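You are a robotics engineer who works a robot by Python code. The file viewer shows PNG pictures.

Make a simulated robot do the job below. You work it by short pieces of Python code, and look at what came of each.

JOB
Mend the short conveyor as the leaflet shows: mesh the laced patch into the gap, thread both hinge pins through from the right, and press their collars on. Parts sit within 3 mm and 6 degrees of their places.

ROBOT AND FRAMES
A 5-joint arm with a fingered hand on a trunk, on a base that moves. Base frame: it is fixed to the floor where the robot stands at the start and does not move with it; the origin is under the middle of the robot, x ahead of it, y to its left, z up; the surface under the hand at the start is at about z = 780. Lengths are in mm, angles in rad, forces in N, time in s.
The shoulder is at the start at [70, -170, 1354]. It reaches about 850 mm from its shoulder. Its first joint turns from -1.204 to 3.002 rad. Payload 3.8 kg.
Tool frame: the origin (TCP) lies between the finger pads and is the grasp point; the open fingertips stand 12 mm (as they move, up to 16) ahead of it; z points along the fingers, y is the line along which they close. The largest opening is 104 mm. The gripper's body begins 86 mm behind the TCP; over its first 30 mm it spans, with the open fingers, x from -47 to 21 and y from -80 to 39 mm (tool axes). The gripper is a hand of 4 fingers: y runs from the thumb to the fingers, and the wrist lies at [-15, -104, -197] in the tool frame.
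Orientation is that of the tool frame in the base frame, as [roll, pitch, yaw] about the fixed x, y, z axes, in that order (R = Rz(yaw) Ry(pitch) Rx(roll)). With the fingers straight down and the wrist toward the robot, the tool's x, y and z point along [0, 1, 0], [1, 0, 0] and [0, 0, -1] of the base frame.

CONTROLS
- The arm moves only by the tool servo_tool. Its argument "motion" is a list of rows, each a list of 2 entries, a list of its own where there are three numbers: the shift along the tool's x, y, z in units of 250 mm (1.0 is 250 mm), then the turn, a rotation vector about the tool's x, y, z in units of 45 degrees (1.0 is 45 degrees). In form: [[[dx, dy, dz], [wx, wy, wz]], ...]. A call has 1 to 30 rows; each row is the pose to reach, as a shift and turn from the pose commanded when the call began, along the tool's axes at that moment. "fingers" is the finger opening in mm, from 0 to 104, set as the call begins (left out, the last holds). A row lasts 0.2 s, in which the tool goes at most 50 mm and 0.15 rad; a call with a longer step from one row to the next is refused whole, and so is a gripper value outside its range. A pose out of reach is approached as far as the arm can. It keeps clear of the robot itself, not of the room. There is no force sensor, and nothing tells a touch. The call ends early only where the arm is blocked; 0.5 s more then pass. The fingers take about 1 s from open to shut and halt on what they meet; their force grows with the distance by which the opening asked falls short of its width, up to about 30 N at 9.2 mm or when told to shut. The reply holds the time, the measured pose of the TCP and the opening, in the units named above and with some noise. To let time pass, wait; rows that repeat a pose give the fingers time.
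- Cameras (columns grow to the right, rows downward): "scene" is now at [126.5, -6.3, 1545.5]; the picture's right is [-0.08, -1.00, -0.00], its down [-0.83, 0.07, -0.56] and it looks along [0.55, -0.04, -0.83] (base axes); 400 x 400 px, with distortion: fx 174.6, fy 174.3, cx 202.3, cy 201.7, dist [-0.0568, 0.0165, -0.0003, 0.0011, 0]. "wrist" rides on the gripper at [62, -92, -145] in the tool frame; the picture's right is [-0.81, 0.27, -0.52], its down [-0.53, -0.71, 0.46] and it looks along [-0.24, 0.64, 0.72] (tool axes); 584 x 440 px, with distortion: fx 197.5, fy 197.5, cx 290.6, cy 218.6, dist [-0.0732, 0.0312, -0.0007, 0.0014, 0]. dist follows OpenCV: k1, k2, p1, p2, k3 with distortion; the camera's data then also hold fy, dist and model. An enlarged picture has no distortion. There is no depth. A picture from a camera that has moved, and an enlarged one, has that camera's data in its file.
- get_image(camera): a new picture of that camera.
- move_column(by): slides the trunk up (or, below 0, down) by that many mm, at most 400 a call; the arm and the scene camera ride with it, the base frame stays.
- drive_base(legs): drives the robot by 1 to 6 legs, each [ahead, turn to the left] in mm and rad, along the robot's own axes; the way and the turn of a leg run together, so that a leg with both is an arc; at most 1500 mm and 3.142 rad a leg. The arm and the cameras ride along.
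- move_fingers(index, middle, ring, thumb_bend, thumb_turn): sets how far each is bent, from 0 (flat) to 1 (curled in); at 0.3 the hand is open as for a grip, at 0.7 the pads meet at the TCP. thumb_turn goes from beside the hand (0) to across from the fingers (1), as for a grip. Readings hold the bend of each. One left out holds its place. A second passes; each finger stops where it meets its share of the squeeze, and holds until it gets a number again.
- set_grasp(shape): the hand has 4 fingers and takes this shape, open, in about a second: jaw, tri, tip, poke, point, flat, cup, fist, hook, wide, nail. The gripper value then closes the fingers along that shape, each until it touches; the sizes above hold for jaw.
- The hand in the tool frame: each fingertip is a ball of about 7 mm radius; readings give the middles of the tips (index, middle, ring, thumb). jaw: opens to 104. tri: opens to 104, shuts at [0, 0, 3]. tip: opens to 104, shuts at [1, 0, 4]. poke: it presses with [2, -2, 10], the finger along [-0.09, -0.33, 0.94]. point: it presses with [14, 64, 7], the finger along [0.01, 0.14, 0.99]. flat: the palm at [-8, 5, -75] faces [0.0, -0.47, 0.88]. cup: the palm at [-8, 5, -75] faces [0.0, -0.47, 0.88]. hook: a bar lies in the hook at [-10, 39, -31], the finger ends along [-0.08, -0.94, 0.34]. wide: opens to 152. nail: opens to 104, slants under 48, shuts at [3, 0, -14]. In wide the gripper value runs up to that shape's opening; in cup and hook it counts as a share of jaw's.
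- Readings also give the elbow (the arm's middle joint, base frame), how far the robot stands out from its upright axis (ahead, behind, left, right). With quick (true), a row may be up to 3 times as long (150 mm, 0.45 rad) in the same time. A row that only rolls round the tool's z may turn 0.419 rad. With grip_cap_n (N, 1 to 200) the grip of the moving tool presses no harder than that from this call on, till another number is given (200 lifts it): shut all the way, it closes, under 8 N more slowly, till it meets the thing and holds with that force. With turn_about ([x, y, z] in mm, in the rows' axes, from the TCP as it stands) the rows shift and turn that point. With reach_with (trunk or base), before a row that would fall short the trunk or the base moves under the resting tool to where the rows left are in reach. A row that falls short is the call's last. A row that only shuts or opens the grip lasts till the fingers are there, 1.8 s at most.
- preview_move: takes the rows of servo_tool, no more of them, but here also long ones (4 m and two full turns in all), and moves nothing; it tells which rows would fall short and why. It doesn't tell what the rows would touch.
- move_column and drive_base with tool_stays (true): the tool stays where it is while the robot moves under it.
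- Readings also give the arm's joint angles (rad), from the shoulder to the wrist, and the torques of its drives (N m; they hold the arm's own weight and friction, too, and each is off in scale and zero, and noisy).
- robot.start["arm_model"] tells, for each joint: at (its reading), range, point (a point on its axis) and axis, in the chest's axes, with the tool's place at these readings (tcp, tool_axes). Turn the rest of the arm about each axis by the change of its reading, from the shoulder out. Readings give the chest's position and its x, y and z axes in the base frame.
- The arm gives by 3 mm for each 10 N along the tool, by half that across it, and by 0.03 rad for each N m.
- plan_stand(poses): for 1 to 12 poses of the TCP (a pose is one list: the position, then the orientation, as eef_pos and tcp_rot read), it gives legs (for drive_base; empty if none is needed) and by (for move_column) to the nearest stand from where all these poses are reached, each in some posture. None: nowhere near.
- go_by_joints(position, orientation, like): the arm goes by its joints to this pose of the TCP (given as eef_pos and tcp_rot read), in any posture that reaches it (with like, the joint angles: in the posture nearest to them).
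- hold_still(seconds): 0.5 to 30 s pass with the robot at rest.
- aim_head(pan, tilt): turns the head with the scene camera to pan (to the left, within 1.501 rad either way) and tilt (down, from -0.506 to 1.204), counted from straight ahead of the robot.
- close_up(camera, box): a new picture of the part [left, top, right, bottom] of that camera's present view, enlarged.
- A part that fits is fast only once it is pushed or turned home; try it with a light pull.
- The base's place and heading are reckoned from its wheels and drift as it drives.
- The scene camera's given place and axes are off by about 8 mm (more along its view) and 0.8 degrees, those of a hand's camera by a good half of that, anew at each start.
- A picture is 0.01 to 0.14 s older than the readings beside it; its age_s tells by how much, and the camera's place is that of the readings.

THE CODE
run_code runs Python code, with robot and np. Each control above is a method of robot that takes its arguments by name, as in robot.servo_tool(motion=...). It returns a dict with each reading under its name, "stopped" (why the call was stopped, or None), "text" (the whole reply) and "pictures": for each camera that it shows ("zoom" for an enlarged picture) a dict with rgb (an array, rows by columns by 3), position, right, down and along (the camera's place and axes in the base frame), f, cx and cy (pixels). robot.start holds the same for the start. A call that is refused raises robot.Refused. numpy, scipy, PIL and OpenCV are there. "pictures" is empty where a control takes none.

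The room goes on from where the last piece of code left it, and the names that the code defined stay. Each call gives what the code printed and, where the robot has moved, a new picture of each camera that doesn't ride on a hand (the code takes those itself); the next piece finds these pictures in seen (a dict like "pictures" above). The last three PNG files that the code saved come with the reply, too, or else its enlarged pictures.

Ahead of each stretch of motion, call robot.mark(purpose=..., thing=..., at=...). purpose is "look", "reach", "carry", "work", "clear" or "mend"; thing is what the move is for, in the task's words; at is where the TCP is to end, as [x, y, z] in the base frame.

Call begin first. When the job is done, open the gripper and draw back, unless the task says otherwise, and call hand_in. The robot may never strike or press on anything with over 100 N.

Request:
begin()

```text
The code runs in /workdir/runs/start0.
time_s: 0.0
eef_pos: [408.2, -258.7, 1028.0]
tcp_rot: [3.14, 0.002, 1.573]
finger_gap: 103.8
shape: jaw
bend: [0.3, 0.3, 0.3, 0.3, 0.97]
fingertips: [[6.1, 58.1, 2.9], [-10.4, 59.4, 4.1], [-28.1, 58.8, -0.1], [0.1, -59.6, 2.2]]
joint angles: [-0.923, 2.375, 0.0, 2.402, 0.0, -0.829, 2.374]
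joint torques: [11.37, 5.05, 0.75, 0.24, 0.04, -0.54, -0.05]
elbow: [282.4, -402.7, 1476.6]
trunk travel left (down, up): [-806.0, 134.0]
robot x, y, heading: [-0.7, -2.0, -0.003]
stands out: [483.0, 272.0, 309.0, 484.0]
chest position: [1.1, 0.1, 1354.8]
chest axes: [[1.0, 0.0, -0.0001], [0.0, 1.0, 0.0002], [0.0001, -0.0002, 1.0]]
head pan, tilt: [-0.079, 0.981]
at 0 s; pictures: scene
```

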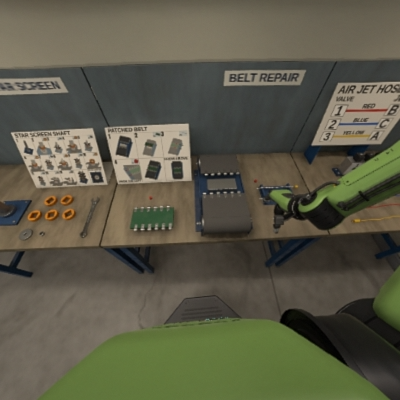

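```python
from PIL import Image
import json
def save(p,name,scale=1):
    im=Image.fromarray(p['rgb'])
    if scale!=1: im=im.resize((int(im.width*scale),int(im.height*scale)),Image.LANCZOS)
    im.save(name)
print({k:v for k,v in robot.start.items() if k not in ('pictures','text')})
r=robot.close_up(camera='scene',box=[100,110,200,210]); z=r['pictures']['zoom']; print(z['rgb'].shape, {k:v for k,v in z.items() if k!='rgb'}); save(z,'a.png')
r=robot.close_up(camera='scene',box=[175,145,275,245]); z=r['pictures']['zoom']; save(z,'b.png')
r=robot.get_image(camera='wrist'); z=r['pictures']['wrist']; save(z,'c.png',1.5);print({k:v for k,v in z.items() if k!='rgb'})
```

```text
{'stopped': None, 'time_s': 0.0, 'eef_pos': [408.2, -258.7, 1028.0], 'tcp_rot': [3.14, 0.002, 1.573], 'finger_gap': 103.8, 'shape': 'jaw', 'bend': [0.3, 0.3, 0.3, 0.3, 0.97], 'fingertips': [[6.1, 58.1, 2.9], [-10.4, 59.4, 4.1], [-28.1, 58.8, -0.1], [0.1, -59.6, 2.2]], 'joint angles': [-0.923, 2.375, 0.0, 2.402, 0.0, -0.829, 2.374], 'joint torques': [11.37, 5.05, 0.75, 0.24, 0.04, -0.54, -0.05], 'elbow': [282.4, -402.7, 1476.6], 'trunk travel left (down, up)': [-806.0, 134.0], 'robot x, y, heading': [-0.7, -2.0, -0.003], 'stands out': [483.0, 272.0, 309.0, 484.0], 'chest position': [1.1, 0.1, 1354.8], 'chest axes': [[1.0, 0.0, -0.0001], [0.0, 1.0, 0.0002], [0.0001, -0.0002, 1.0]], 'head pan, tilt': [-0.079, 0.981], 'arm_model': {'at': [-0.92345, 2.37522, 0.0, 2.40192, 0.0, -0.82973, 2.37435], 'range': [[-1.15192, 2.96706], [-0.40143, 2.56563], [0.0, 0.0], [0.03491, 2.51327], [0.0, 0.0], [-2.00713, 2.00713], [-3.00197, 3.00197]], 'point': [[69.9, -100.1, 0.1], [69.9, -169.3, 0.1], [128.5, -239.9, 44.4], [282.9, -404.7, 124.0], [306.0, -372.1, 37.4], [302.5, -273.4, -128.2], [335.7, -273.4, -172.1]], 'axis':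 [[0.0, -1.0, 0.0002], [-0.6032, 0.0002, 0.7976], [0.0, 0.0, 0.0], [0.5532, 0.7205, 0.4181], [0.0, 0.0, 0.0], [0.5532, 0.7205, 0.4181], [0.6024, 0.0007, -0.7982]], 'slides': [False, False, False, False, False, False, False], 'tcp': [407.1, -258.3, -325.3], 'tool_axes': [[-0.0012, 1.0, 0.0], [1.0, 0.0012, 0.0008], [0.0008, 0.0, -1.0]]}}
(400, 400, 3) {'position': array([ 126.5,   -6.3, 1545.5]), 'right': array([-7.840e-02, -9.969e-01, -2.000e-04]), 'down': array([-0.8287,  0.0653, -0.5559]), 'along': array([ 0.5542, -0.0434, -0.8313]), 'f': 675.4, 'cx': 408.9, 'cy': 366.9, 'age_s': 0.017}
{'position': array([ 315.3, -198.2, 1173.7]), 'right': array([ 0.276 , -0.8109,  0.5161]), 'down': array([-0.7128, -0.5328, -0.456 ]), 'along': array([ 0.6447, -0.2421, -0.7251]), 'f': 197.5, 'cx': 290.6, 'cy': 218.6, 'fy': 197.5, 'dist': array([-0.0732,  0.0312, -0.0007,  0.0014,  0.    ]), 'model': 'radial', 'age_s': 0.044}
at 0 s; pictures: a.png, b.png, c.png
```

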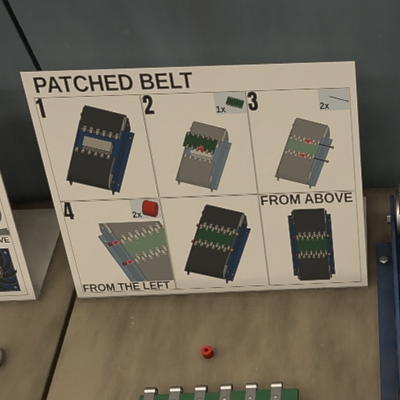

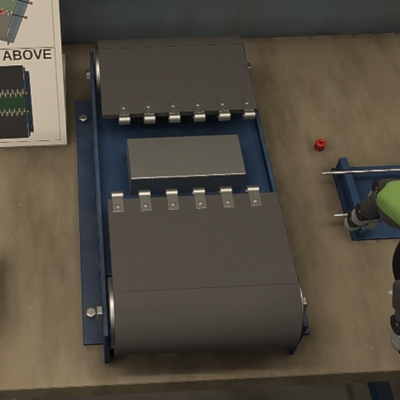

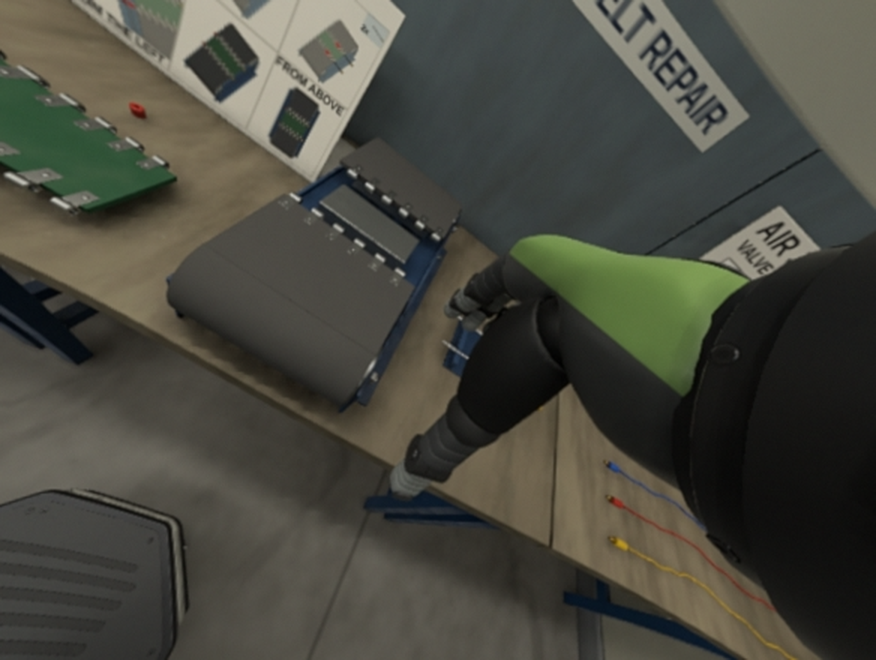

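```python
def cu(cam,box,name,scale=2):
    r=robot.close_up(camera=cam,box=box); z=r['pictures']['zoom']; save(z,name,scale); return z
z1=cu('scene',[105,128,155,178],'a.png',2.3)
z2=cu('scene',[145,125,195,175],'b.png',2.3)
z3=cu('scene',[112,150,162,200],'c.png',2.3)
print(z1['rgb'].shape)
```

```text
(400, 400, 3)
at 0 s; pictures: a.png, b.png, c.png
```

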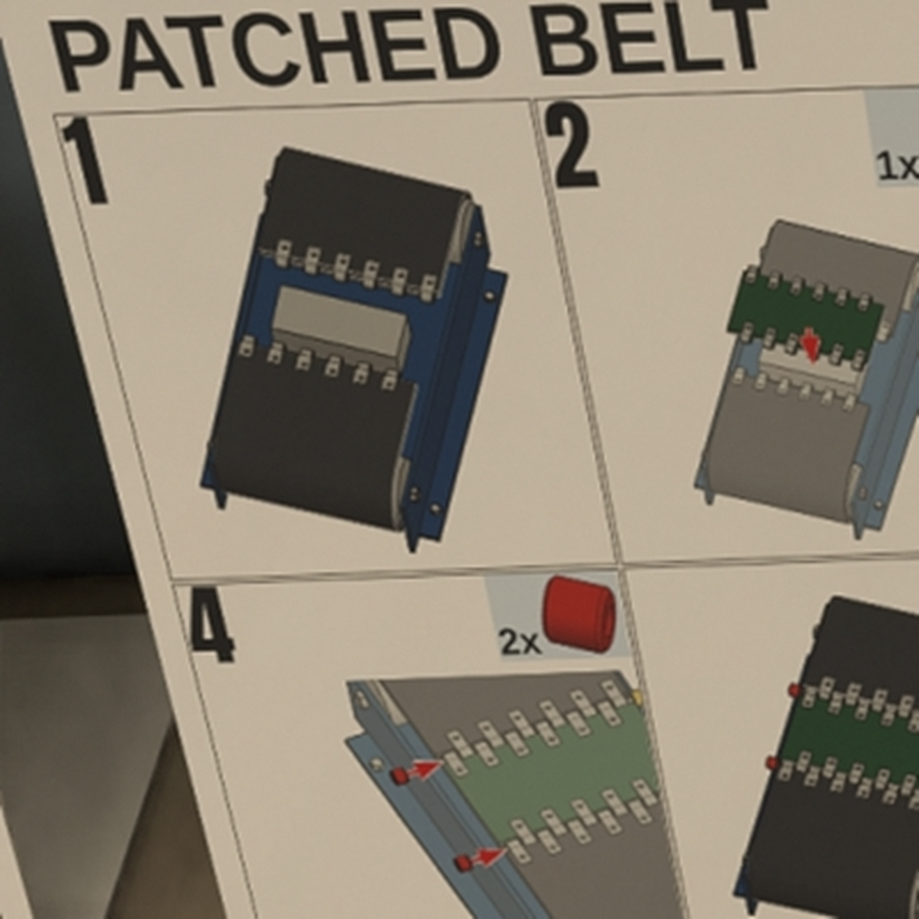

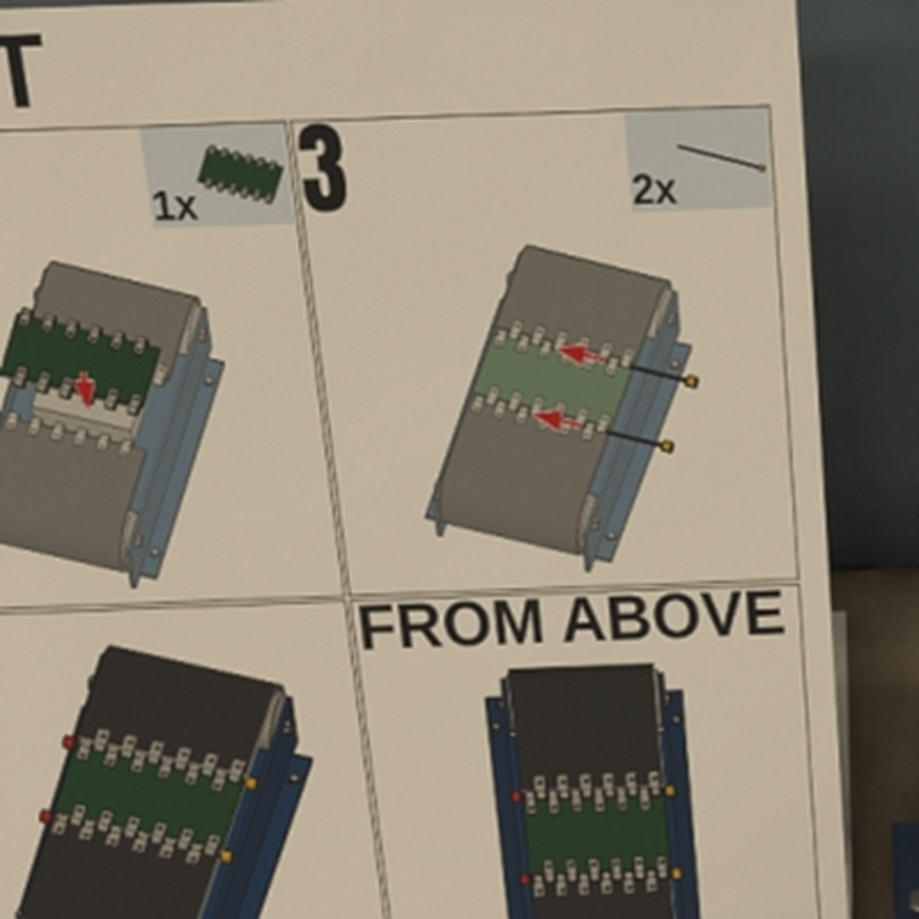

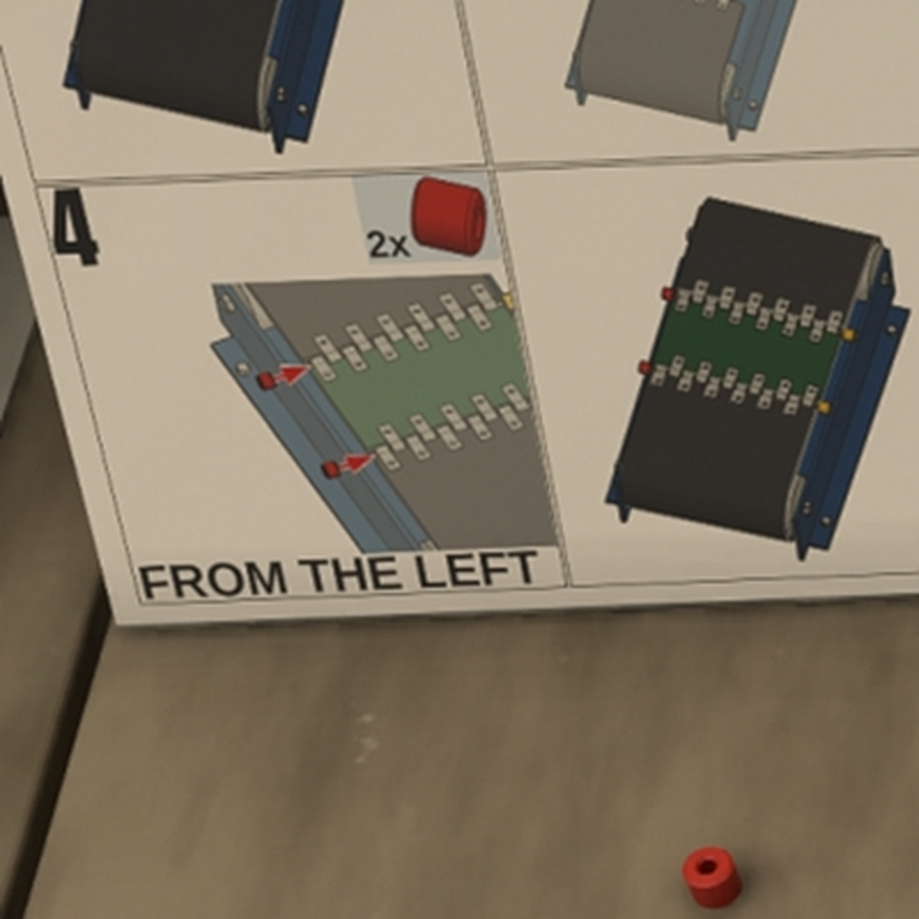

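```python
zp=cu('scene',[120,180,186,246],'a.png',2.3)
zg=cu('scene',[188,155,254,221],'b.png',2.3)
zr=cu('scene',[245,160,311,226],'c.png',2.3)
for z in (zp,zg,zr): print({k:v for k,v in z.items() if k!='rgb'})
```

```text
{'position': array([ 126.5,   -6.3, 1545.5]), 'right': array([-7.840e-02, -9.969e-01, -2.000e-04]), 'down': array([-0.8287,  0.0653, -0.5559]), 'along': array([ 0.5542, -0.0434, -0.8313]), 'f': 1035.2, 'cx': 496.4, 'cy': 131.4, 'age_s': 0.017}
{'position': array([ 126.5,   -6.3, 1545.5]), 'right': array([-7.840e-02, -9.969e-01, -2.000e-04]), 'down': array([-0.8287,  0.0653, -0.5559]), 'along': array([ 0.5542, -0.0434, -0.8313]), 'f': 1050.1, 'cx': 86.6, 'cy': 283.2, 'age_s': 0.017}
{'position': array([ 126.5,   -6.3, 1545.5]), 'right': array([-7.840e-02, -9.969e-01, -2.000e-04]), 'down': array([-0.8287,  0.0653, -0.5559]), 'along': array([ 0.5542, -0.0434, -0.8313]), 'f': 1024.8, 'cx': -251.1, 'cy': 252.0, 'age_s': 0.017}
at 0 s; pictures: a.png, b.png, c.png
```

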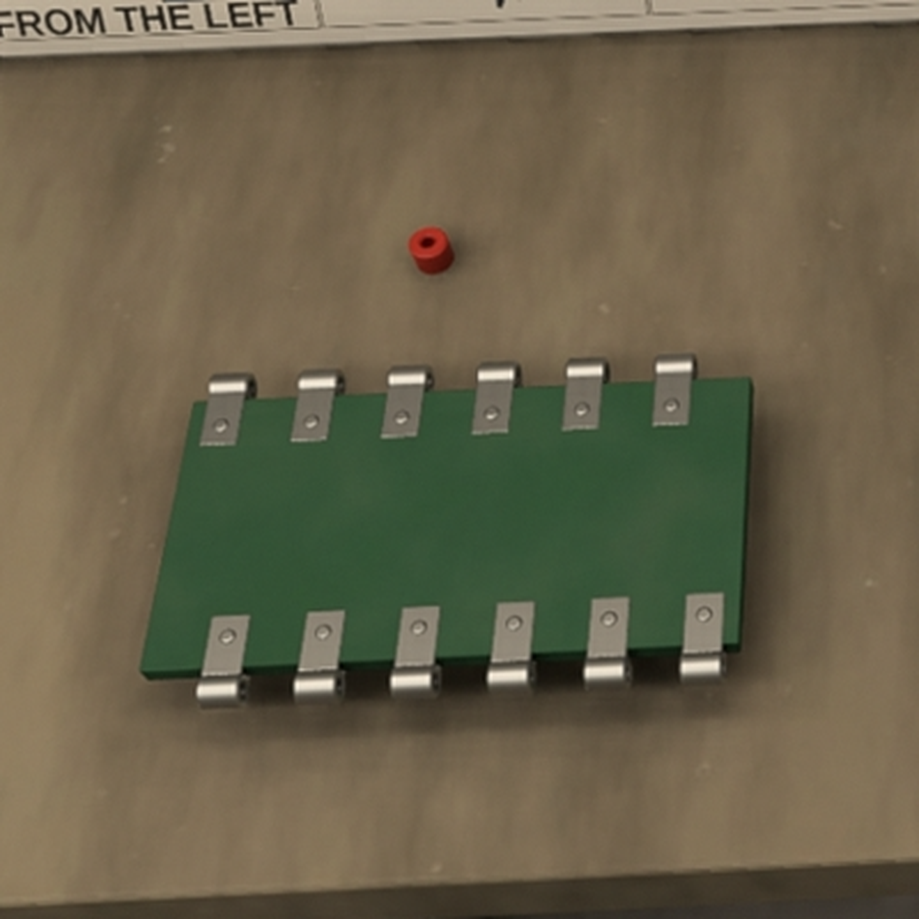

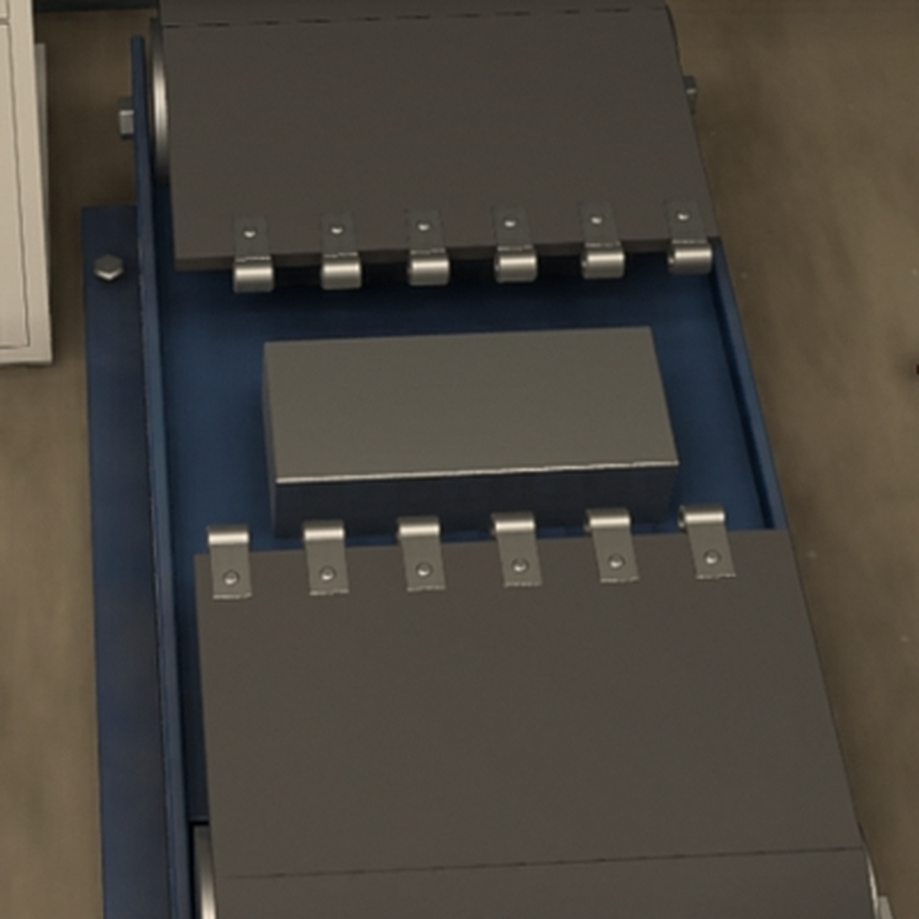

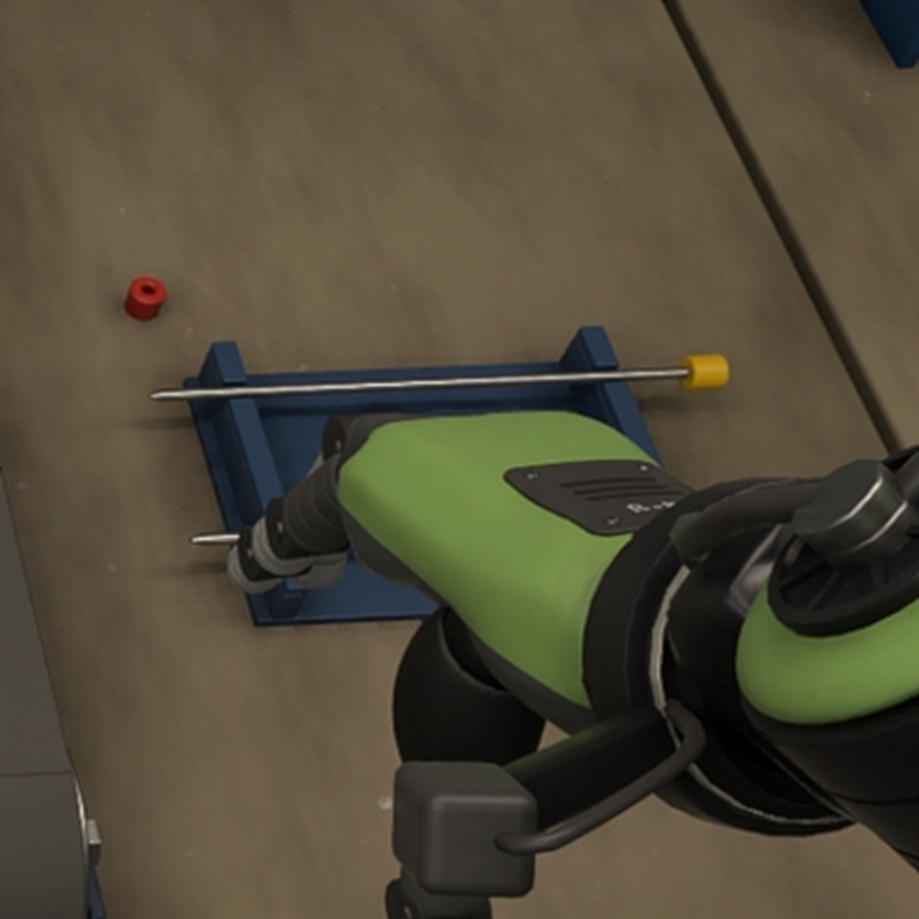

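```python
wp=cu('wrist',[0,30,130,160],'a.png',2)
wg=cu('wrist',[180,95,310,225],'b.png',2)
wr=cu('wrist',[220,160,350,290],'c.png',2)
for z in (wp,wg,wr): print(z['rgb'].shape,{k:v for k,v in z.items() if k!='rgb'})
```

```text
(443, 584, 3) {'position': array([ 315.3, -198.2, 1173.7]), 'right': array([ 0.276 , -0.8109,  0.5161]), 'down': array([-0.7128, -0.5328, -0.456 ]), 'along': array([ 0.6447, -0.2421, -0.7251]), 'f': 639.9, 'cx': 1037.9, 'cy': 632.9, 'age_s': 0.044}
(443, 584, 3) {'position': array([ 315.3, -198.2, 1173.7]), 'right': array([ 0.276 , -0.8109,  0.5161]), 'down': array([-0.7128, -0.5328, -0.456 ]), 'along': array([ 0.6447, -0.2421, -0.7251]), 'f': 647.6, 'cx': 448.5, 'cy': 421.1, 'age_s': 0.044}
(443, 584, 3) {'position': array([ 315.3, -198.2, 1173.7]), 'right': array([ 0.276 , -0.8109,  0.5161]), 'down': array([-0.7128, -0.5328, -0.456 ]), 'along': array([ 0.6447, -0.2421, -0.7251]), 'f': 660.9, 'cx': 311.6, 'cy': 198.8, 'age_s': 0.044}
at 0 s; pictures: a.png, b.png, c.png
```

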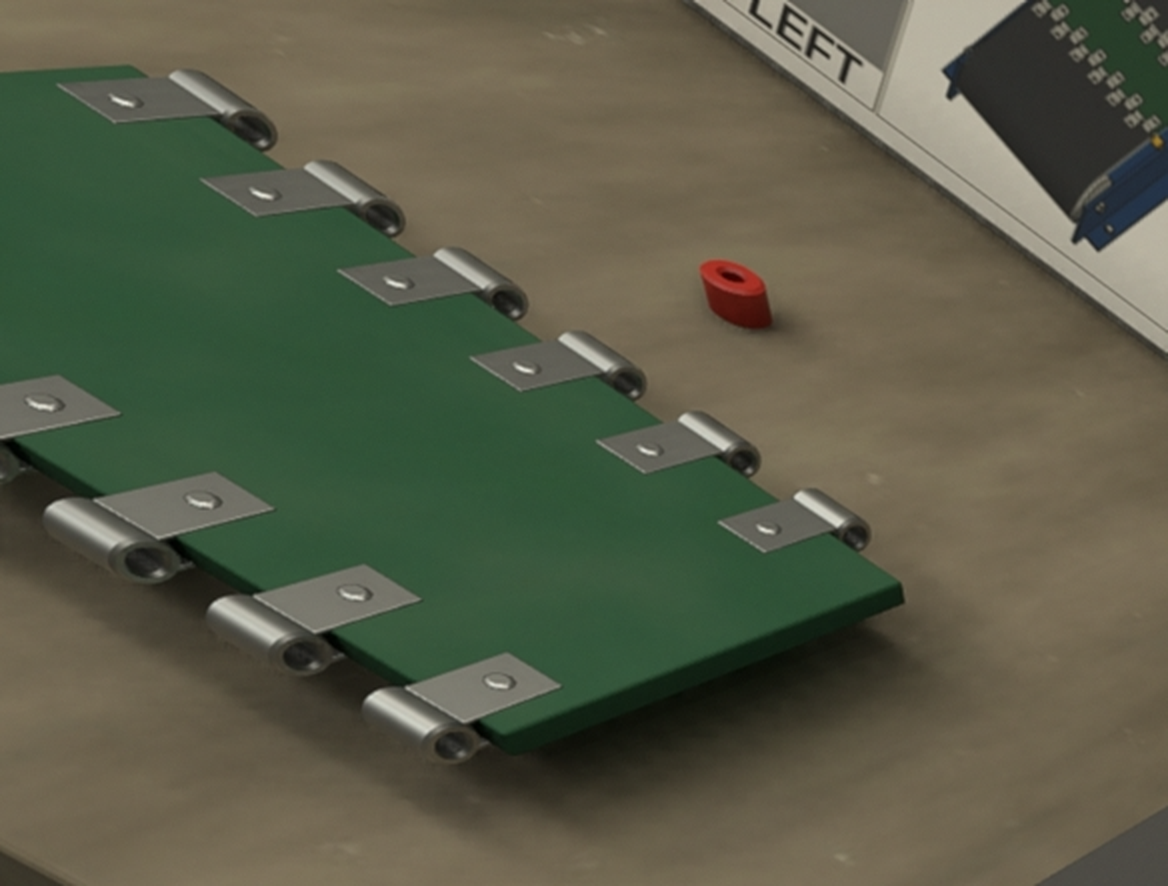

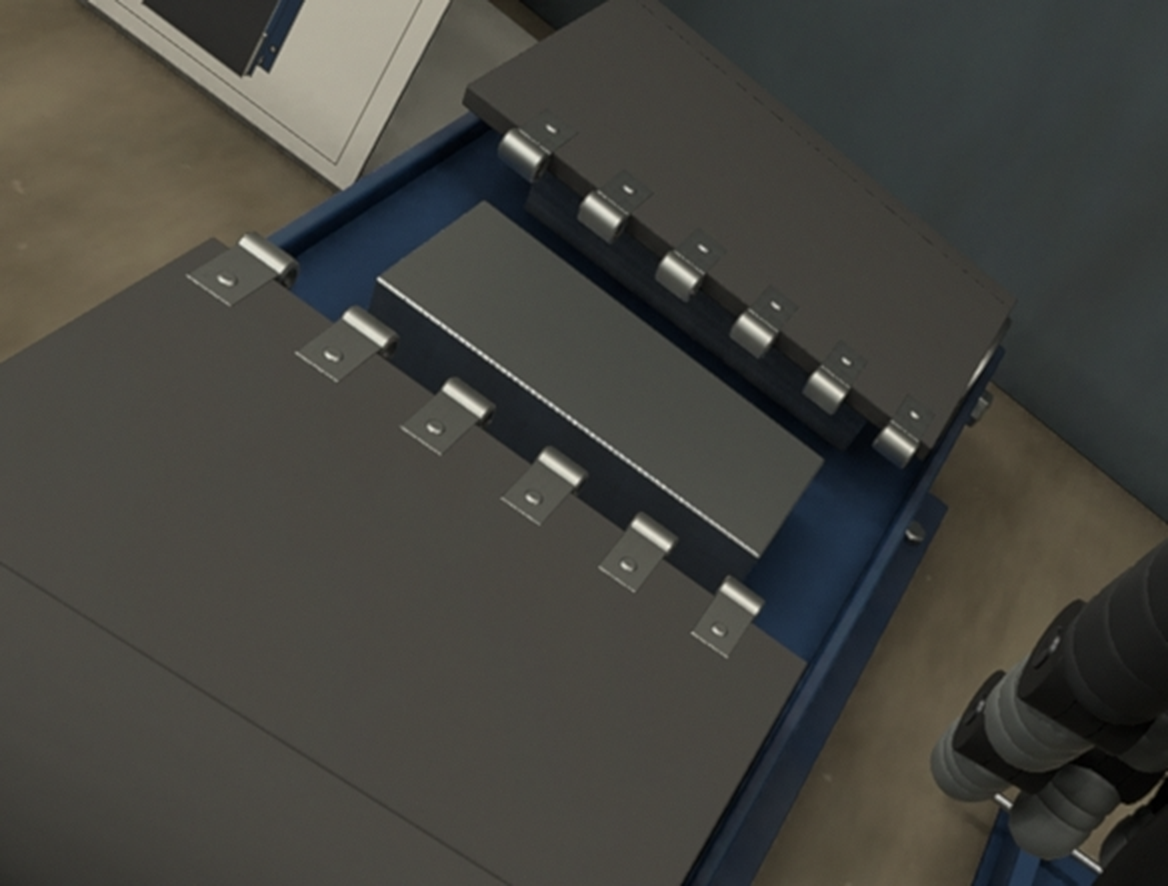

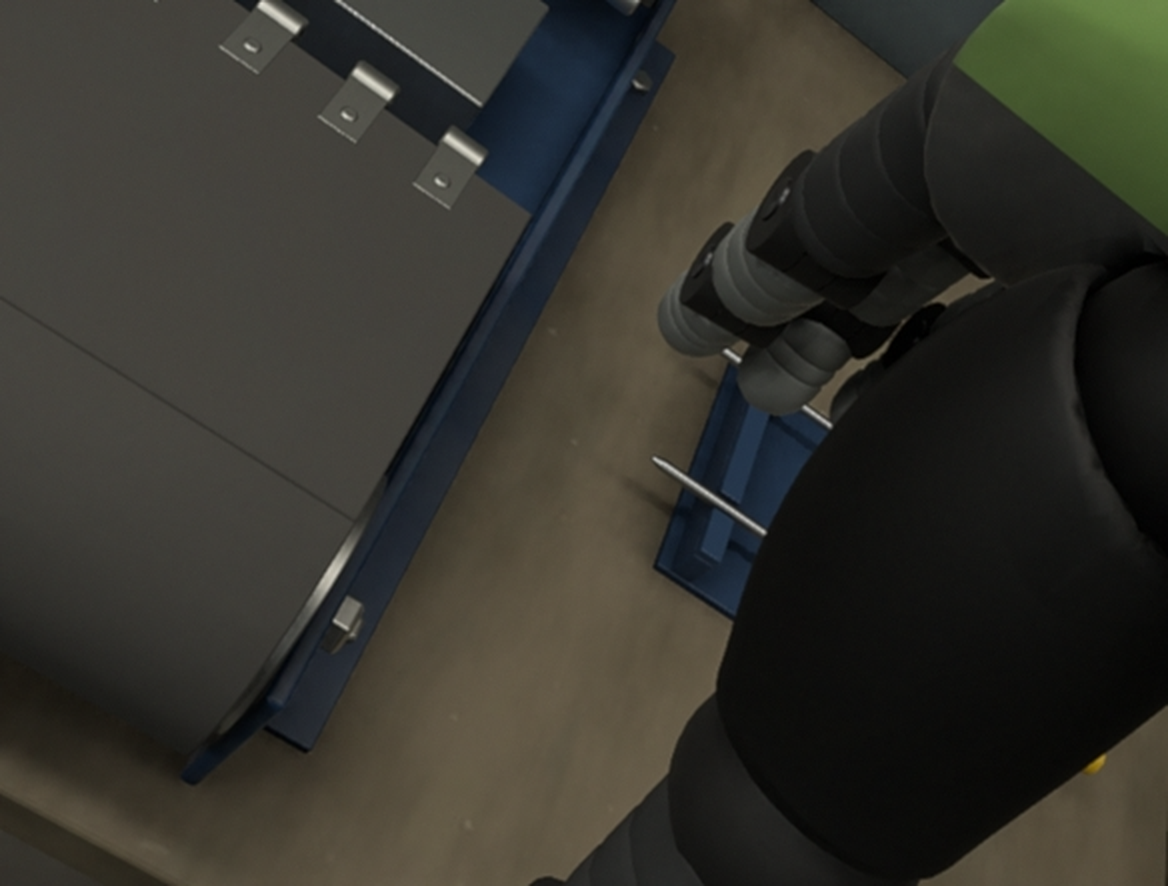

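```python
from scipy.spatial.transform import Rotation as Rot
from scipy.optimize import least_squares
import cv2
np.set_printoptions(precision=2,suppress=True,linewidth=160)
def ray(p,uv,s=1):
    u=(uv[0]+0.5)/s-0.5; v=(uv[1]+0.5)/s-0.5
    x=(u-p['cx'])/p['f']; y=(v-p['cy'])/p.get('fy',p['f'])
    if 'dist' in p and p['dist'] is not None:
        x,y=cv2.undistortPoints(np.array([[[x,y]]],float),np.eye(3),np.array(p['dist'],float))[0,0]
    d=np.array(p['along'])+x*np.array(p['right'])+y*np.array(p['down'])
    return np.array(p['position'],float),d/np.linalg.norm(d)
def tri(*rays):
    A=np.zeros((3,3));b=np.zeros(3)
    for o,d in rays:
        M=np.eye(3)-np.outer(d,d);A+=M;b+=M@o
    X=np.linalg.solve(A,b)
    return X,[round(float(np.linalg.norm(np.cross(X-o,d))),2) for o,d in rays]
def onz(p,uv,z,s=1):
    o,d=ray(p,uv,s); return o+d*(z-o[2])/d[2]
def proj(p,X,s=1):
    v=np.array(X,float)-p['position']
    x=v@p['right']/(v@p['along']);y=v@p['down']/(v@p['along'])
    if 'dist' in p and p['dist'] is not None:
        k1,k2,p1,p2,k3=p['dist'];r2=x*x+y*y;c=1+k1*r2+k2*r2*r2
        x,y=x*c+2*p1*x*y+p2*(r2+2*x*x),y*c+p1*(r2+2*y*y)+2*p2*x*y
    return (np.array([x*p['f']+p['cx'],y*p.get('fy',p['f'])+p['cy']])+0.5)*s-0.5
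S_near=[(231,578),(327,574),(423,570),(520,566),(616,562),(712,558)]
S_far=[(250,232),(337,229),(423,226),(510,223),(596,220),(683,216)]
W_near=[(227,279),(333,355),(435,428),(533,497),(628,565),(719,630)]
W_far=[(551,129),(628,189),(703,248),(775,305),(846,361),(914,414)]
for a,b in zip(S_near+S_far,W_near+W_far): print(tri(ray(zg,a,2.3),ray(wg,b,2)))
print('block')
for a,b in [((264,343),(485,201)),((650,327),(823,459)),((678,463),(759,556)),((276,479),(378,279))]: print(tri(ray(zg,a,2.3),ray(wg,b,2)))
print('belt corners')
for a,b in [((195,554),(213,238)),((790,530),(806,662)),((175,258),(468,86)),((720,237),(932,446))]: print(tri(ray(zg,a,2.3),ray(wg,b,2)))
print('patch')
SP_far=[(220,426),(311,422),(401,417),(491,414),(581,409),(671,405)];SP_near=[(227,636),(323,632),(418,628),(514,623),(609,619),(704,614)]
WP_far=[(124,100),(264,193),(398,282),(526,367),(650,449),(768,528)];WP_near=[(44,403),(202,500),(355,593),(500,682)]
for a,b in zip(SP_far+SP_near[2:],WP_far+WP_near): print(tri(ray(zp,a,2.3),ray(wp,b,2)))
print('corners')
for a,b in [((751,378),(902,582)),((741,643),(515,737)),((194,402),(133,65))]: print(tri(ray(zp,a,2.3),ray(wp,b,2)))
print('collar',tri(ray(zp,(428,242),2.3),ray(wp,(731,276),2)))
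print('pin tip near',tri(ray(zr,(193,541),2.3),ray(wr,(654,459),2)))
print('rack corner',tri(ray(zr,(254,624),2.3),ray(wr,(655,568),2)))
```

```text
(array([592.8 , -54.72, 896.58]), [4.61, 4.61])
(array([591.07, -86.57, 897.38]), [4.44, 4.44])
(array([ 589.03, -118.34,  898.58]), [4.25, 4.25])
(array([ 585.53, -149.94,  901.71]), [4.01, 4.01])
(array([ 582.67, -181.21,  903.89]), [3.75, 3.75])
(array([ 578.73, -211.81,  907.4 ]), [3.37, 3.37])
(array([745.47, -75.47, 897.1 ]), [3.77, 3.77])
(array([ 742.69, -107.21,  898.65]), [3.63, 3.63])
(array([ 740.7 , -138.7 ,  899.46]), [3.56, 3.56])
(array([ 737.54, -170.05,  901.16]), [3.2, 3.2])
(array([ 735.32, -201.32,  902.14]), [3.1, 3.1])
(array([ 732.  , -232.1 ,  904.38]), [2.53, 2.53])
block
(array([699.54, -76.61, 889.11]), [4.39, 4.39])
(array([ 686.83, -212.81,  897.24]), [2.82, 2.82])
(array([ 625.44, -211.13,  897.97]), [3.21, 3.21])
(array([638.68, -74.55, 887.99]), [4.08, 4.08])
belt corners
(array([604.03, -43.62, 895.63]), [4.46, 4.46])
(array([ 582.96, -237.29,  913.18]), [2.74, 2.74])
(array([737.36, -47.52, 895.33]), [4.47, 4.47])
(array([ 718.12, -242.62,  907.23]), [2.7, 2.7])
patch
(array([597.43, 290.23, 809.51]), [6.27, 6.27])
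(array([596.2 , 257.51, 809.91]), [6.19, 6.19])
(array([595.37, 225.22, 810.08]), [5.93, 5.93])
(array([593.94, 192.73, 810.48]), [6.03, 6.03])
(array([593.05, 160.3 , 810.8 ]), [5.81, 5.81])
(array([591.67, 127.76, 811.32]), [5.64, 5.64])
(array([510.41, 212.22, 809.85]), [6.15, 6.15])
(array([509.12, 179.43, 810.59]), [5.94, 5.94])
(array([508.16, 147.11, 810.56]), [5.99, 5.99])
(array([507.17, 114.7 , 810.76]), [5.78, 5.78])
corners
(array([600.8 ,  98.79, 811.86]), [5.84, 5.84])
(array([496.69, 102.26, 809.03]), [6.33, 6.33])
(array([609.1 , 301.22, 808.91]), [6.5, 6.5])
collar (array([686.56, 227.7 , 791.04]), [5.87, 5.87])
pin tip near (array([ 588.27, -322.71,  847.63]), [2.14, 2.14])
rack corner (array([ 558.07, -339.88,  837.04]), [2.17, 2.17])
at 0 s; pictures: none, as the robot has not moved
```

```python
for i in range(6):
    r=robot.get_image(camera='wrist'); p=r['pictures']['wrist']
    print([k for k in r.keys()] if i==0 else '', p['position'],p['along']*1000,p['right']*1000)
print(r['text'])
AM=robot.start['arm_model']
q0=np.array(AM['at']);PT=np.array(AM['point']);AX=np.array(AM['axis']);RG=np.array(AM['range'])
T0=np.eye(4);T0[:3,:3]=np.array(AM['tool_axes']).T;T0[:3,3]=AM['tcp']
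u,s_,vt=np.linalg.svd(T0[:3,:3]);T0[:3,:3]=u@vt
J=[0,1,3,5,6]
def fk(q,full=False):
    T=np.eye(4);pts=[]
    for i in J:
        a=AX[i]/np.linalg.norm(AX[i]);R=Rot.from_rotvec(a*(q[i]-q0[i])).as_matrix()
        pts.append(T[:3,:3]@PT[i]+T[:3,3])
        M=np.eye(4);M[:3,:3]=R;M[:3,3]=PT[i]-R@PT[i];T=T@M
    return (T@T0,pts) if full else T@T0
def rpy(R): return Rot.from_matrix(R).as_euler('xyz')
def Rm(e): return Rot.from_euler('xyz',e).as_matrix()
RD=np.array([[0,1,0],[1,0,0],[0,0,-1.]]).T
def ik(p,R,base=(0,0,0),seed=None,h0=1354.8):
    # solves five joints + chest height
    Rb=Rot.from_euler('z',base[2]).as_matrix()
    pl=Rb.T@(np.array(p,float)-[base[0],base[1],0])-[1.1,0.1,0];Rl=Rb.T@R
    def f(x):
        q=np.zeros(7);q[J]=x[:5];T=fk(q)
        return np.r_[T[:3,3]+[0,0,x[5]*1000]-pl,200*Rot.from_matrix(Rl.T@T[:3,:3]).as_rotvec()]
    x0=np.r_[(q0 if seed is None else np.array(seed))[J],h0/1000]
    lo=np.r_[RG[J,0],0.549];hi=np.r_[RG[J,1],1.489]
    s=least_squares(f,np.clip(x0,lo+1e-4,hi-1e-4),bounds=(lo,hi))
    q=np.zeros(7);q[J]=s.x[:5]
    return q,s.x[5]*1000,np.linalg.norm(s.fun)
def ikall(p,R,base=(0,0,0),n=25):
    rng=np.random.default_rng(0);out=[]
    for k in range(n):
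        sd=rng.uniform(RG[:,0],RG[:,1]) if k else q0
        q,h,e=ik(p,R,base,sd,rng.uniform(900,1480))
        if e<0.5 and not any(np.abs(q-o[0]).max()<0.05 for o in out): out.append((q,h,e))
    return out
for p in ([408.2,-258.7,1028],[550,200,810],[660,-145,900],[590,-500,820],[550,0,810],[550,-200,810]):
    print(p)
    for q,h,e in ikall(p,RD,n=12): print('   ',q[J],round(h), 'elbow',fk(q,True)[1][2]+[0,0,h])
```

```text
['stopped', 'text', 'taken', 'pictures'] [ 315.3 -198.2 1173.7] [ 644.7 -242.1 -725.1] [ 276.  -810.9  516.1]
 [ 315.3 -198.2 1173.7] [ 644.7 -242.1 -725.1] [ 276.  -810.9  516.1]
 [ 315.3 -198.2 1173.7] [ 644.7 -242.1 -725.1] [ 276.  -810.9  516.1]
 [ 315.3 -198.2 1173.7] [ 644.7 -242.1 -725.1] [ 276.  -810.9  516.1]
 [ 315.3 -198.2 1173.7] [ 644.7 -242.1 -725.1] [ 276.  -810.9  516.1]
 [ 315.3 -198.2 1173.7] [ 644.7 -242.1 -725.1] [ 276.  -810.9  516.1]
taken
[408.2, -258.7, 1028]
    [-0.93  2.37  2.4  -0.83  2.37] 1354 elbow [ 282.9  -404.95 1477.44]
[550, 200, 810]
[660, -145, 900]
    [ 2.2  -0.01  0.11 -1.67  0.01] 702 elbow [ 326.09 -164.31  926.9 ]
[590, -500, 820]
    [-0.93  2.29  1.24  0.33  2.29] 1066 elbow [ 266.01 -425.08 1176.61]
[550, 0, 810]
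[550, -200, 810]
at 0 s; pictures: none, as the robot has not moved
```

```python
zh=cu('scene',[255,170,321,236],'a.png',2.3)
wh=cu('wrist',[230,220,376,330+20],'b.png',2)
zb=cu('scene',[130,210,330,410-10],'c.png',2.3)
for z in (zh,wh,zb): print(z['rgb'].shape,{k:v for k,v in z.items() if k in('f','cx','cy')})
```

```text
(400, 400, 3) {'f': 1018.2, 'cx': -308.6, 'cy': 191.8}
(443, 584, 3) {'f': 648.7, 'cx': 250.3, 'cy': -4.8}
(400, 400, 3) {'f': 332.6, 'cx': 145.5, 'cy': -7.3}
at 0 s; pictures: a.png, b.png, c.png
```

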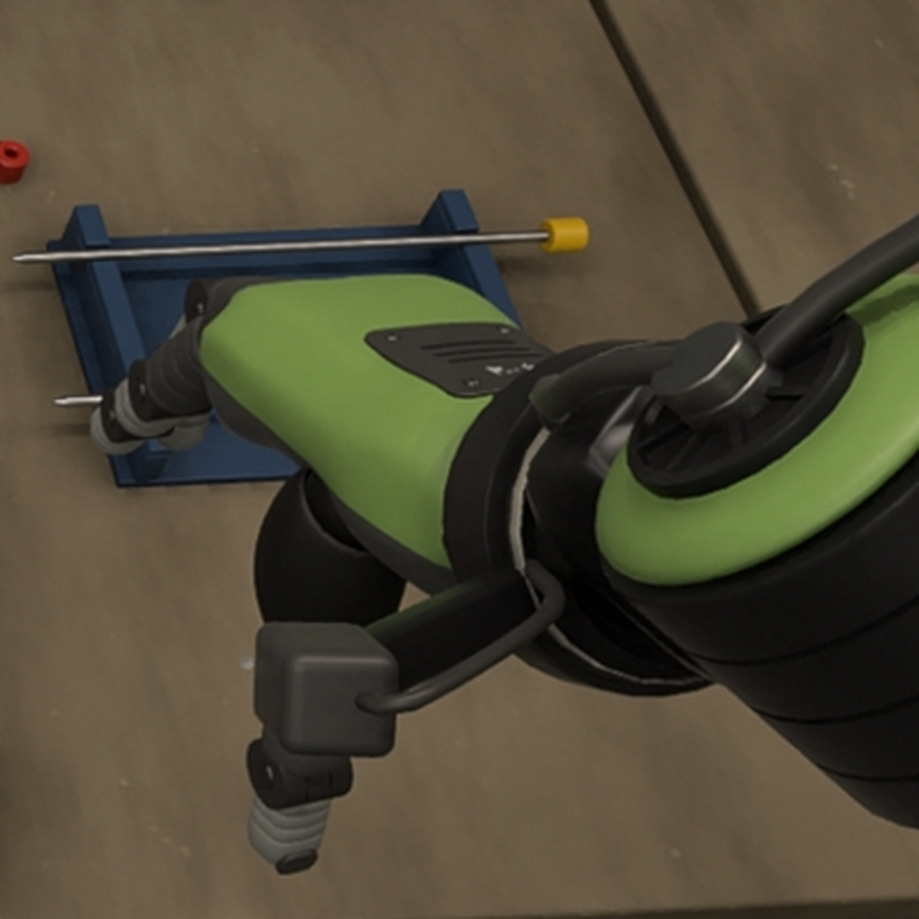

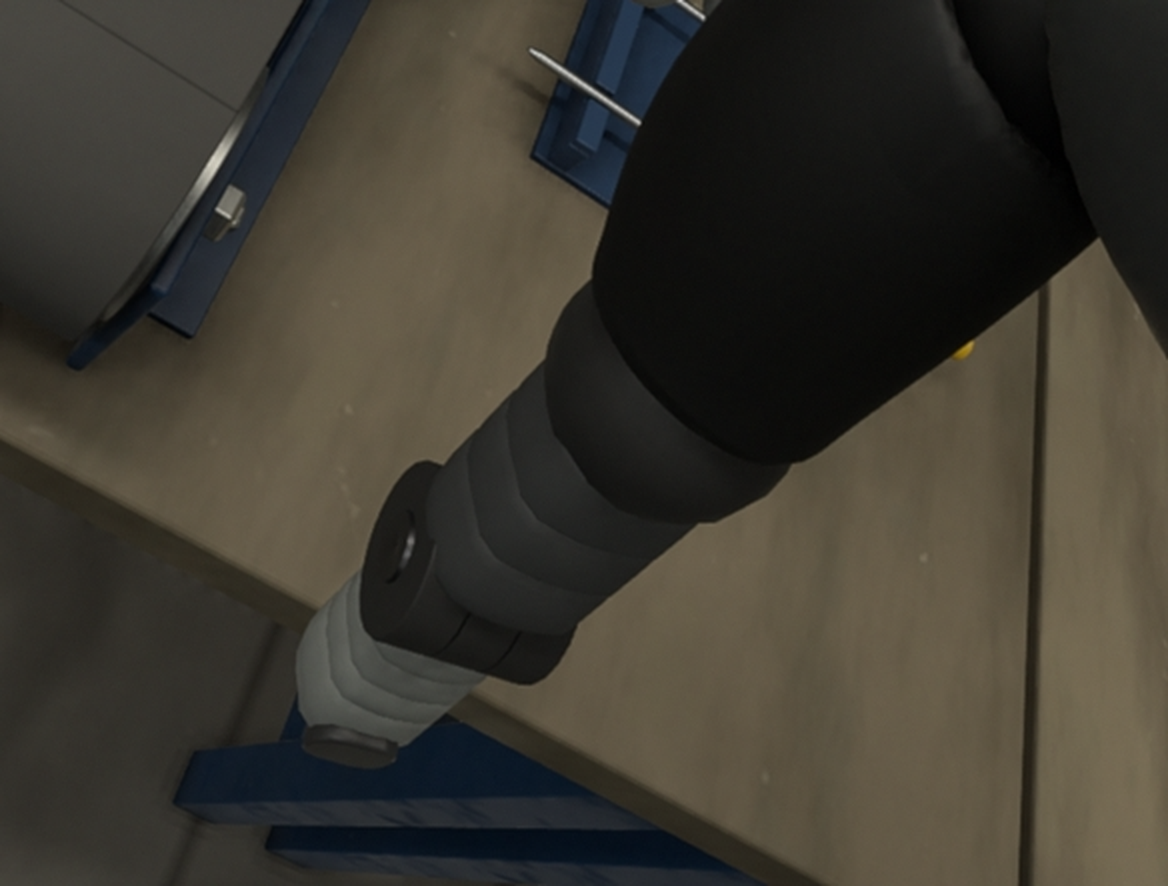

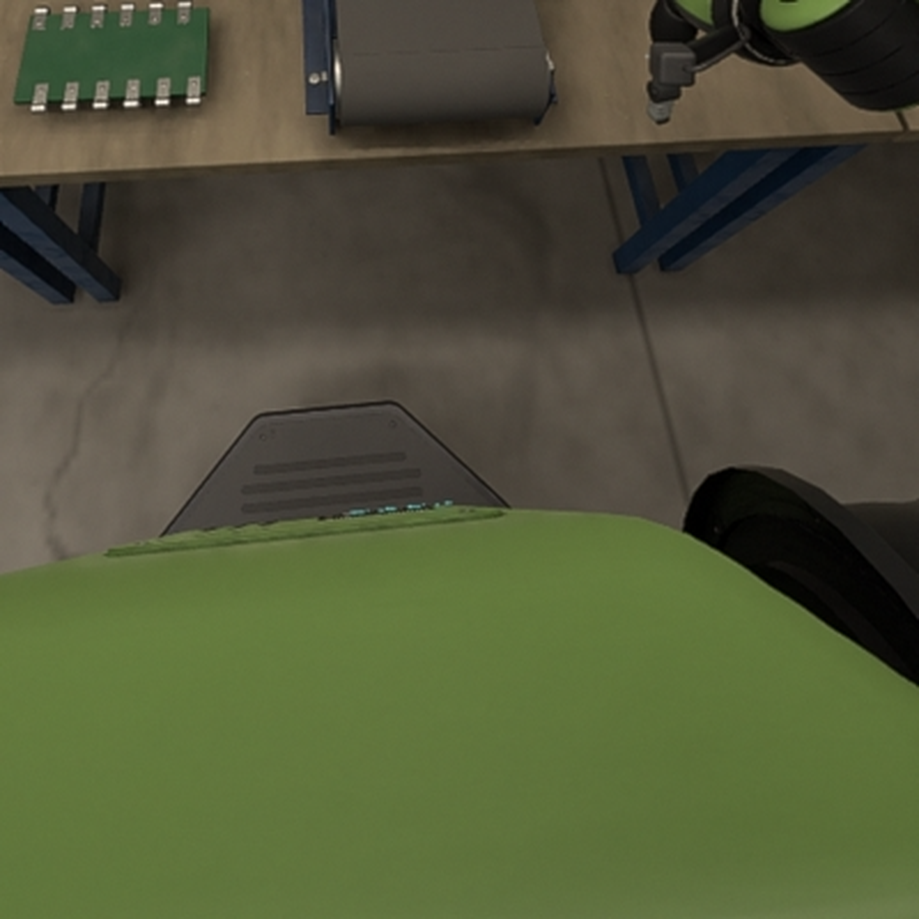

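```python
def fk_axes(q):
    T=np.eye(4);out=[]
    for i in J:
        a=AX[i]/np.linalg.norm(AX[i]);R=Rot.from_rotvec(a*(q[i]-q0[i])).as_matrix()
        out.append((T[:3,:3]@PT[i]+T[:3,3],T[:3,:3]@a))
        M=np.eye(4);M[:3,:3]=R;M[:3,3]=PT[i]-R@PT[i];T=T@M
    return out,T@T0
o,T=fk_axes(np.zeros(7))
np.set_printoptions(precision=4)
for a in o: print(a)
print(T)
print('W in tool',T[:3,:3].T@(o[3][0]-T[:3,3]),'a in tool',T[:3,:3].T@o[4][1])
np.set_printoptions(precision=2)
for uv in [(0,175),(460,157),(919,135)]: print('edge',onz(zb,uv,780,2.3))
for uv in [(110,300),(60,303),(625,273),(670,270)]: print('leg foot',onz(zb,uv,0,2.3))
for uv in [(258,414),(397,402),(163,535),(510,507)]: print('base',onz(zb,uv,250,2.3))
print('pins',onz(zr,(150,395),820,2.3),onz(zr,(683,372),820,2.3),onz(zr,(728,371),820,2.3),onz(zr,(193,541),820,2.3))
print('collar',onz(zr,(148,290),794,2.3),onz(zp,(428,242),794,2.3))
```

```text
(array([  69.9, -100.1,    0.1]), array([ 0.    , -1.    ,  0.0002]))
(array([  69.911 , -169.3   ,    0.1055]), array([-1.    ,  0.    , -0.0002]))
(array([  99.6694, -169.3957, -339.3762]), array([ 0.    , -1.    ,  0.0002]))
(array([  70.0898, -169.453 , -622.8435]), array([ 0.    , -1.    ,  0.0002]))
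(array([  70.0294, -169.4757, -677.8839]), array([ 0.0001, -0.0002, -1.    ]))
[[   0.        0.7987   -0.6017   34.7653]
 [   1.       -0.0001   -0.0002 -154.4947]
 [  -0.0002   -0.6017   -0.7987 -843.1964]
 [   0.        0.        0.        1.    ]]
W in tool [ -15.0028 -104.3636 -197.2565] a in tool [-0.      0.6018  0.7987]
edge [427.54 317.12 780.  ]
edge [ 409.5  -159.16  780.  ]
edge [ 395.4  -649.71  780.  ]
leg foot [468.55 397.48   0.  ]
leg foot [470.58 491.75   0.  ]
leg foot [ 440.03 -594.3     0.  ]
leg foot [ 438.66 -683.11    0.  ]
base [235.4  100.22 250.  ]
base [ 234.81 -106.86  250.  ]
base [100.01 233.69 250.  ]
base [  93.97 -248.41  250.  ]
pins [ 674.68 -334.17  820.  ] [ 669.51 -546.08  820.  ] [ 668.6  -563.92  820.  ] [ 605.15 -332.91  820.  ]
collar [ 749.18 -358.97  794.  ] [677.37 227.36 794.  ]
at 0 s; pictures: none, as the robot has not moved
```

```python
import matplotlib
```

```text
Traceback (most recent call last):
  File "code9", line 2, in <module>
    import matplotlib
ModuleNotFoundError: No module named 'matplotlib'
at 0 s; pictures: none, as the robot has not moved
```

```python
from scipy.optimize import brentq
SH=np.array([69.9,-169.3,0.1]);E0=np.array([29.75,0,-339.5]);F0=np.array([-29.6,0,-283.45]);L2=np.linalg.norm(F0)
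WT=np.array([-15.0,-104.36,-197.26]);AT=np.array([0,0.6018,0.7987]);AT/=np.linalg.norm(AT)
RT0=np.array([[0,AT[2],-AT[1]],[1,0,0],[0,-AT[1],-AT[2]]])
def Ry(a): c,s=np.cos(a),np.sin(a);return np.array([[c,0,s],[0,1,0],[-s,0,c]])
def Rx(a): c,s=np.cos(a),np.sin(a);return np.array([[1,0,0],[0,c,-s],[0,s,c]])
def Rz(a): c,s=np.cos(a),np.sin(a);return np.array([[c,-s,0],[s,c,0],[0,0,1]])
LO=RG[J,0];HI=RG[J,1]
def fk5(q):
    R=Ry(-q[0])@Rx(-q[1]);E=SH+R@E0;R=R@Ry(-q[2]);W=E+R@F0;R=R@Ry(-q[3])@Rz(-q[4])@RT0
    return W-R@WT,R,E,W
print(fk5(q0[J])[0],AM['tcp'])
def wrap(a): return (a+np.pi)%(2*np.pi)-np.pi
def _branch(Wv,a,sg,br):
    n=np.cross(Wv,a);n=sg*n/np.linalg.norm(n,axis=-1,keepdims=True)
    # n = (-sin q1 sin q2, -cos q2, cos q1 sin q2)
    q2=br*np.arccos(np.clip(-n[...,1],-1,1));q1=np.arctan2(-n[...,0]*br,n[...,2]*br)
    e=np.stack([E0[0]+0*q2,E0[2]*np.sin(q2),E0[2]*np.cos(q2)],-1)
    E=np.stack([np.cos(q1)*e[...,0]-np.sin(q1)*e[...,2],e[...,1],np.sin(q1)*e[...,0]+np.cos(q1)*e[...,2]],-1)
    return q1,q2,E,np.linalg.norm(Wv-E,axis=-1)-L2
def ik5(p,R,base=(0,0,0),hr=(549,1489),margin=0.0):
    Rb=Rz(base[2]);pl=Rb.T@(np.array(p,float)-[base[0],base[1],0]);Rl=Rb.T@R
    W=pl+Rl@WT-SH;a=Rl@AT;hs=np.linspace(hr[0],hr[1],max(3,int((hr[1]-hr[0])/8)));out=[]
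    Ws=W-np.outer(hs,[0,0,1])
    for sg in(1,-1):
        for br in(1,-1):
            r=_branch(Ws,a,sg,br)[3]
            for i in np.nonzero(r[:-1]*r[1:]<0)[0]:
                h=brentq(lambda h:_branch(W-[0,0,h],a,sg,br)[3],hs[i],hs[i+1],xtol=1e-3)
                Wv=W-[0,0,h];q1,q2,E,rr=_branch(Wv,a,sg,br)
                if abs(rr)>0.5: continue
                Ra=Ry(-q1)@Rx(-q2);f=Ra.T@(Wv-E)
                q4=wrap(np.arctan2(f[0],-f[2])-np.arctan2(F0[0],-F0[2]))
                Ra=Ra@Ry(-q4);al=Ra.T@a;q6=np.arctan2(al[0],-al[2]);Ra=Ra@Ry(-q6)
                M=Ra.T@Rl@RT0.T;q7=-np.arctan2(M[1,0],M[0,0])
                q=np.array([q1,q2,q4,q6,q7],float)
                if (q>=LO+margin).all() and (q<=HI-margin).all(): out.append((q,h))
    return out
print(ik5([408.2,-258.7,1028],RD))
for yaw in (0,30,60,90,-30,180):
    print('yaw',yaw,' (chest height above TCP)')
    print('   y: '+''.join('%10d'%y for y in range(300,-701,-100)))
    for x in range(300,851,100):
        s='x=%d '%x
        for y in range(300,-701,-100):
            so=ik5([x,y,850],Rz(np.radians(yaw))@RD)
            s+='%10s'%('/'.join('%d'%(h-850) for q,h in so) or '.')
        print(s)
```

```text
[ 406.96 -258.2  -325.47] [407.1, -258.3, -325.3]
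[(array([-0.93,  2.38,  2.4 , -0.83,  2.38]), 1353.960491577559)]
yaw 0  (chest height above TCP)
   y:        300       200       100         0      -100      -200      -300      -400      -500      -600      -700
x=300          .         .         .         .         .         .       403       480       495       468       385
x=400          .         .         .         .         .         .       351       403       420       393    291/-7
x=500          .         .         .         .         .         .       321       342       340   292/-97         .
x=600          .         .         .      -233      -254      -255      -235  265/-190  -101/230         .         .
x=700          .         .         .         .         .         .         .         .         .         .         .
x=800          .         .         .         .         .         .         .         .         .         .         .
yaw 30  (chest height above TCP)
   y:        300       200       100         0      -100      -200      -300      -400      -500      -600      -700
x=300          .         .         .         .         .         .       430       472       469       421       267
x=400          .         .         .         .         .       257       360       401       396       334         .
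x=500          .         .         .       453         .         .       258       298  -138/279         .         .
x=600          .         .         .   174/285         .         .         .         .         .         .         .
x=700          .         .   127/417         .         .         .         .         .         .         .         .
x=800          .         .         .         .         .         .         .         .         .         .         .
yaw 60  (chest height above TCP)
   y:        300       200       100         0      -100      -200      -300      -400      -500      -600      -700
x=300          .         .         .         .         .       347       428       453       436       364         .
x=400          .         .         .         .         .       236       349  -211/376       351    32/229         .
x=500          .         .         .         .         .         .    31/150   -58/222    66/117         .         .
x=600          .         .         .         .         .         .         .         .         .         .         .
x=700          .         .         .         .         .         .         .         .         .         .         .
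x=800          .         .         .         .         .         .         .         .         .         .         .
yaw 90  (chest height above TCP)
   y:        300       200       100         0      -100      -200      -300      -400      -500      -600      -700
x=300          .         .         .         .         .   -35/338  -163/421         .         .         .         .
x=400          .         .         .         .         .         .   -73/323       354       319         .         .
x=500          .         .         .         .         .         .         .         .         .         .         .
x=600          .         .         .         .         .         .         .         .         .         .         .
x=700          .         .         .         .         .         .         .         .         .         .         .
x=800          .         .         .         .         .         .         .         .         .         .         .
yaw -30  (chest height above TCP)
   y:        300       200       100         0      -100      -200      -300      -400      -500      -600      -700
x=300          .         .         .         .         .         .       421   443/583       489       483       434
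x=400          .         .         .         .         .         .       458         .       430       420   367/-80
x=500          .         .         .         .         .         .       421         .         .      -107         0
x=600          .         .         .         .         .         .         .       605       -69       -15         .
x=700          .         .         .         .         .         .         .   104/451        75         .         .
x=800          .         .         .         .         .         .         .         .         .         .         .
yaw 180  (chest height above TCP)
   y:        300       200       100         0      -100      -200      -300      -400      -500      -600      -700
x=300          .         .         .         .         .         .         .         .         .         .         .
x=400          .         .         .         .         .         .         .         .         .         .         .
x=500          .         .         .       457         .         .       500         .         .         .         .
x=600          .         .         .         .         .         .         .         .         .         .         .
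x=700          .         .         .         .         .         .         .         .         .         .         .
x=800          .         .         .         .         .         .         .         .         .         .         .
at 0 s; pictures: none, as the robot has not moved
```

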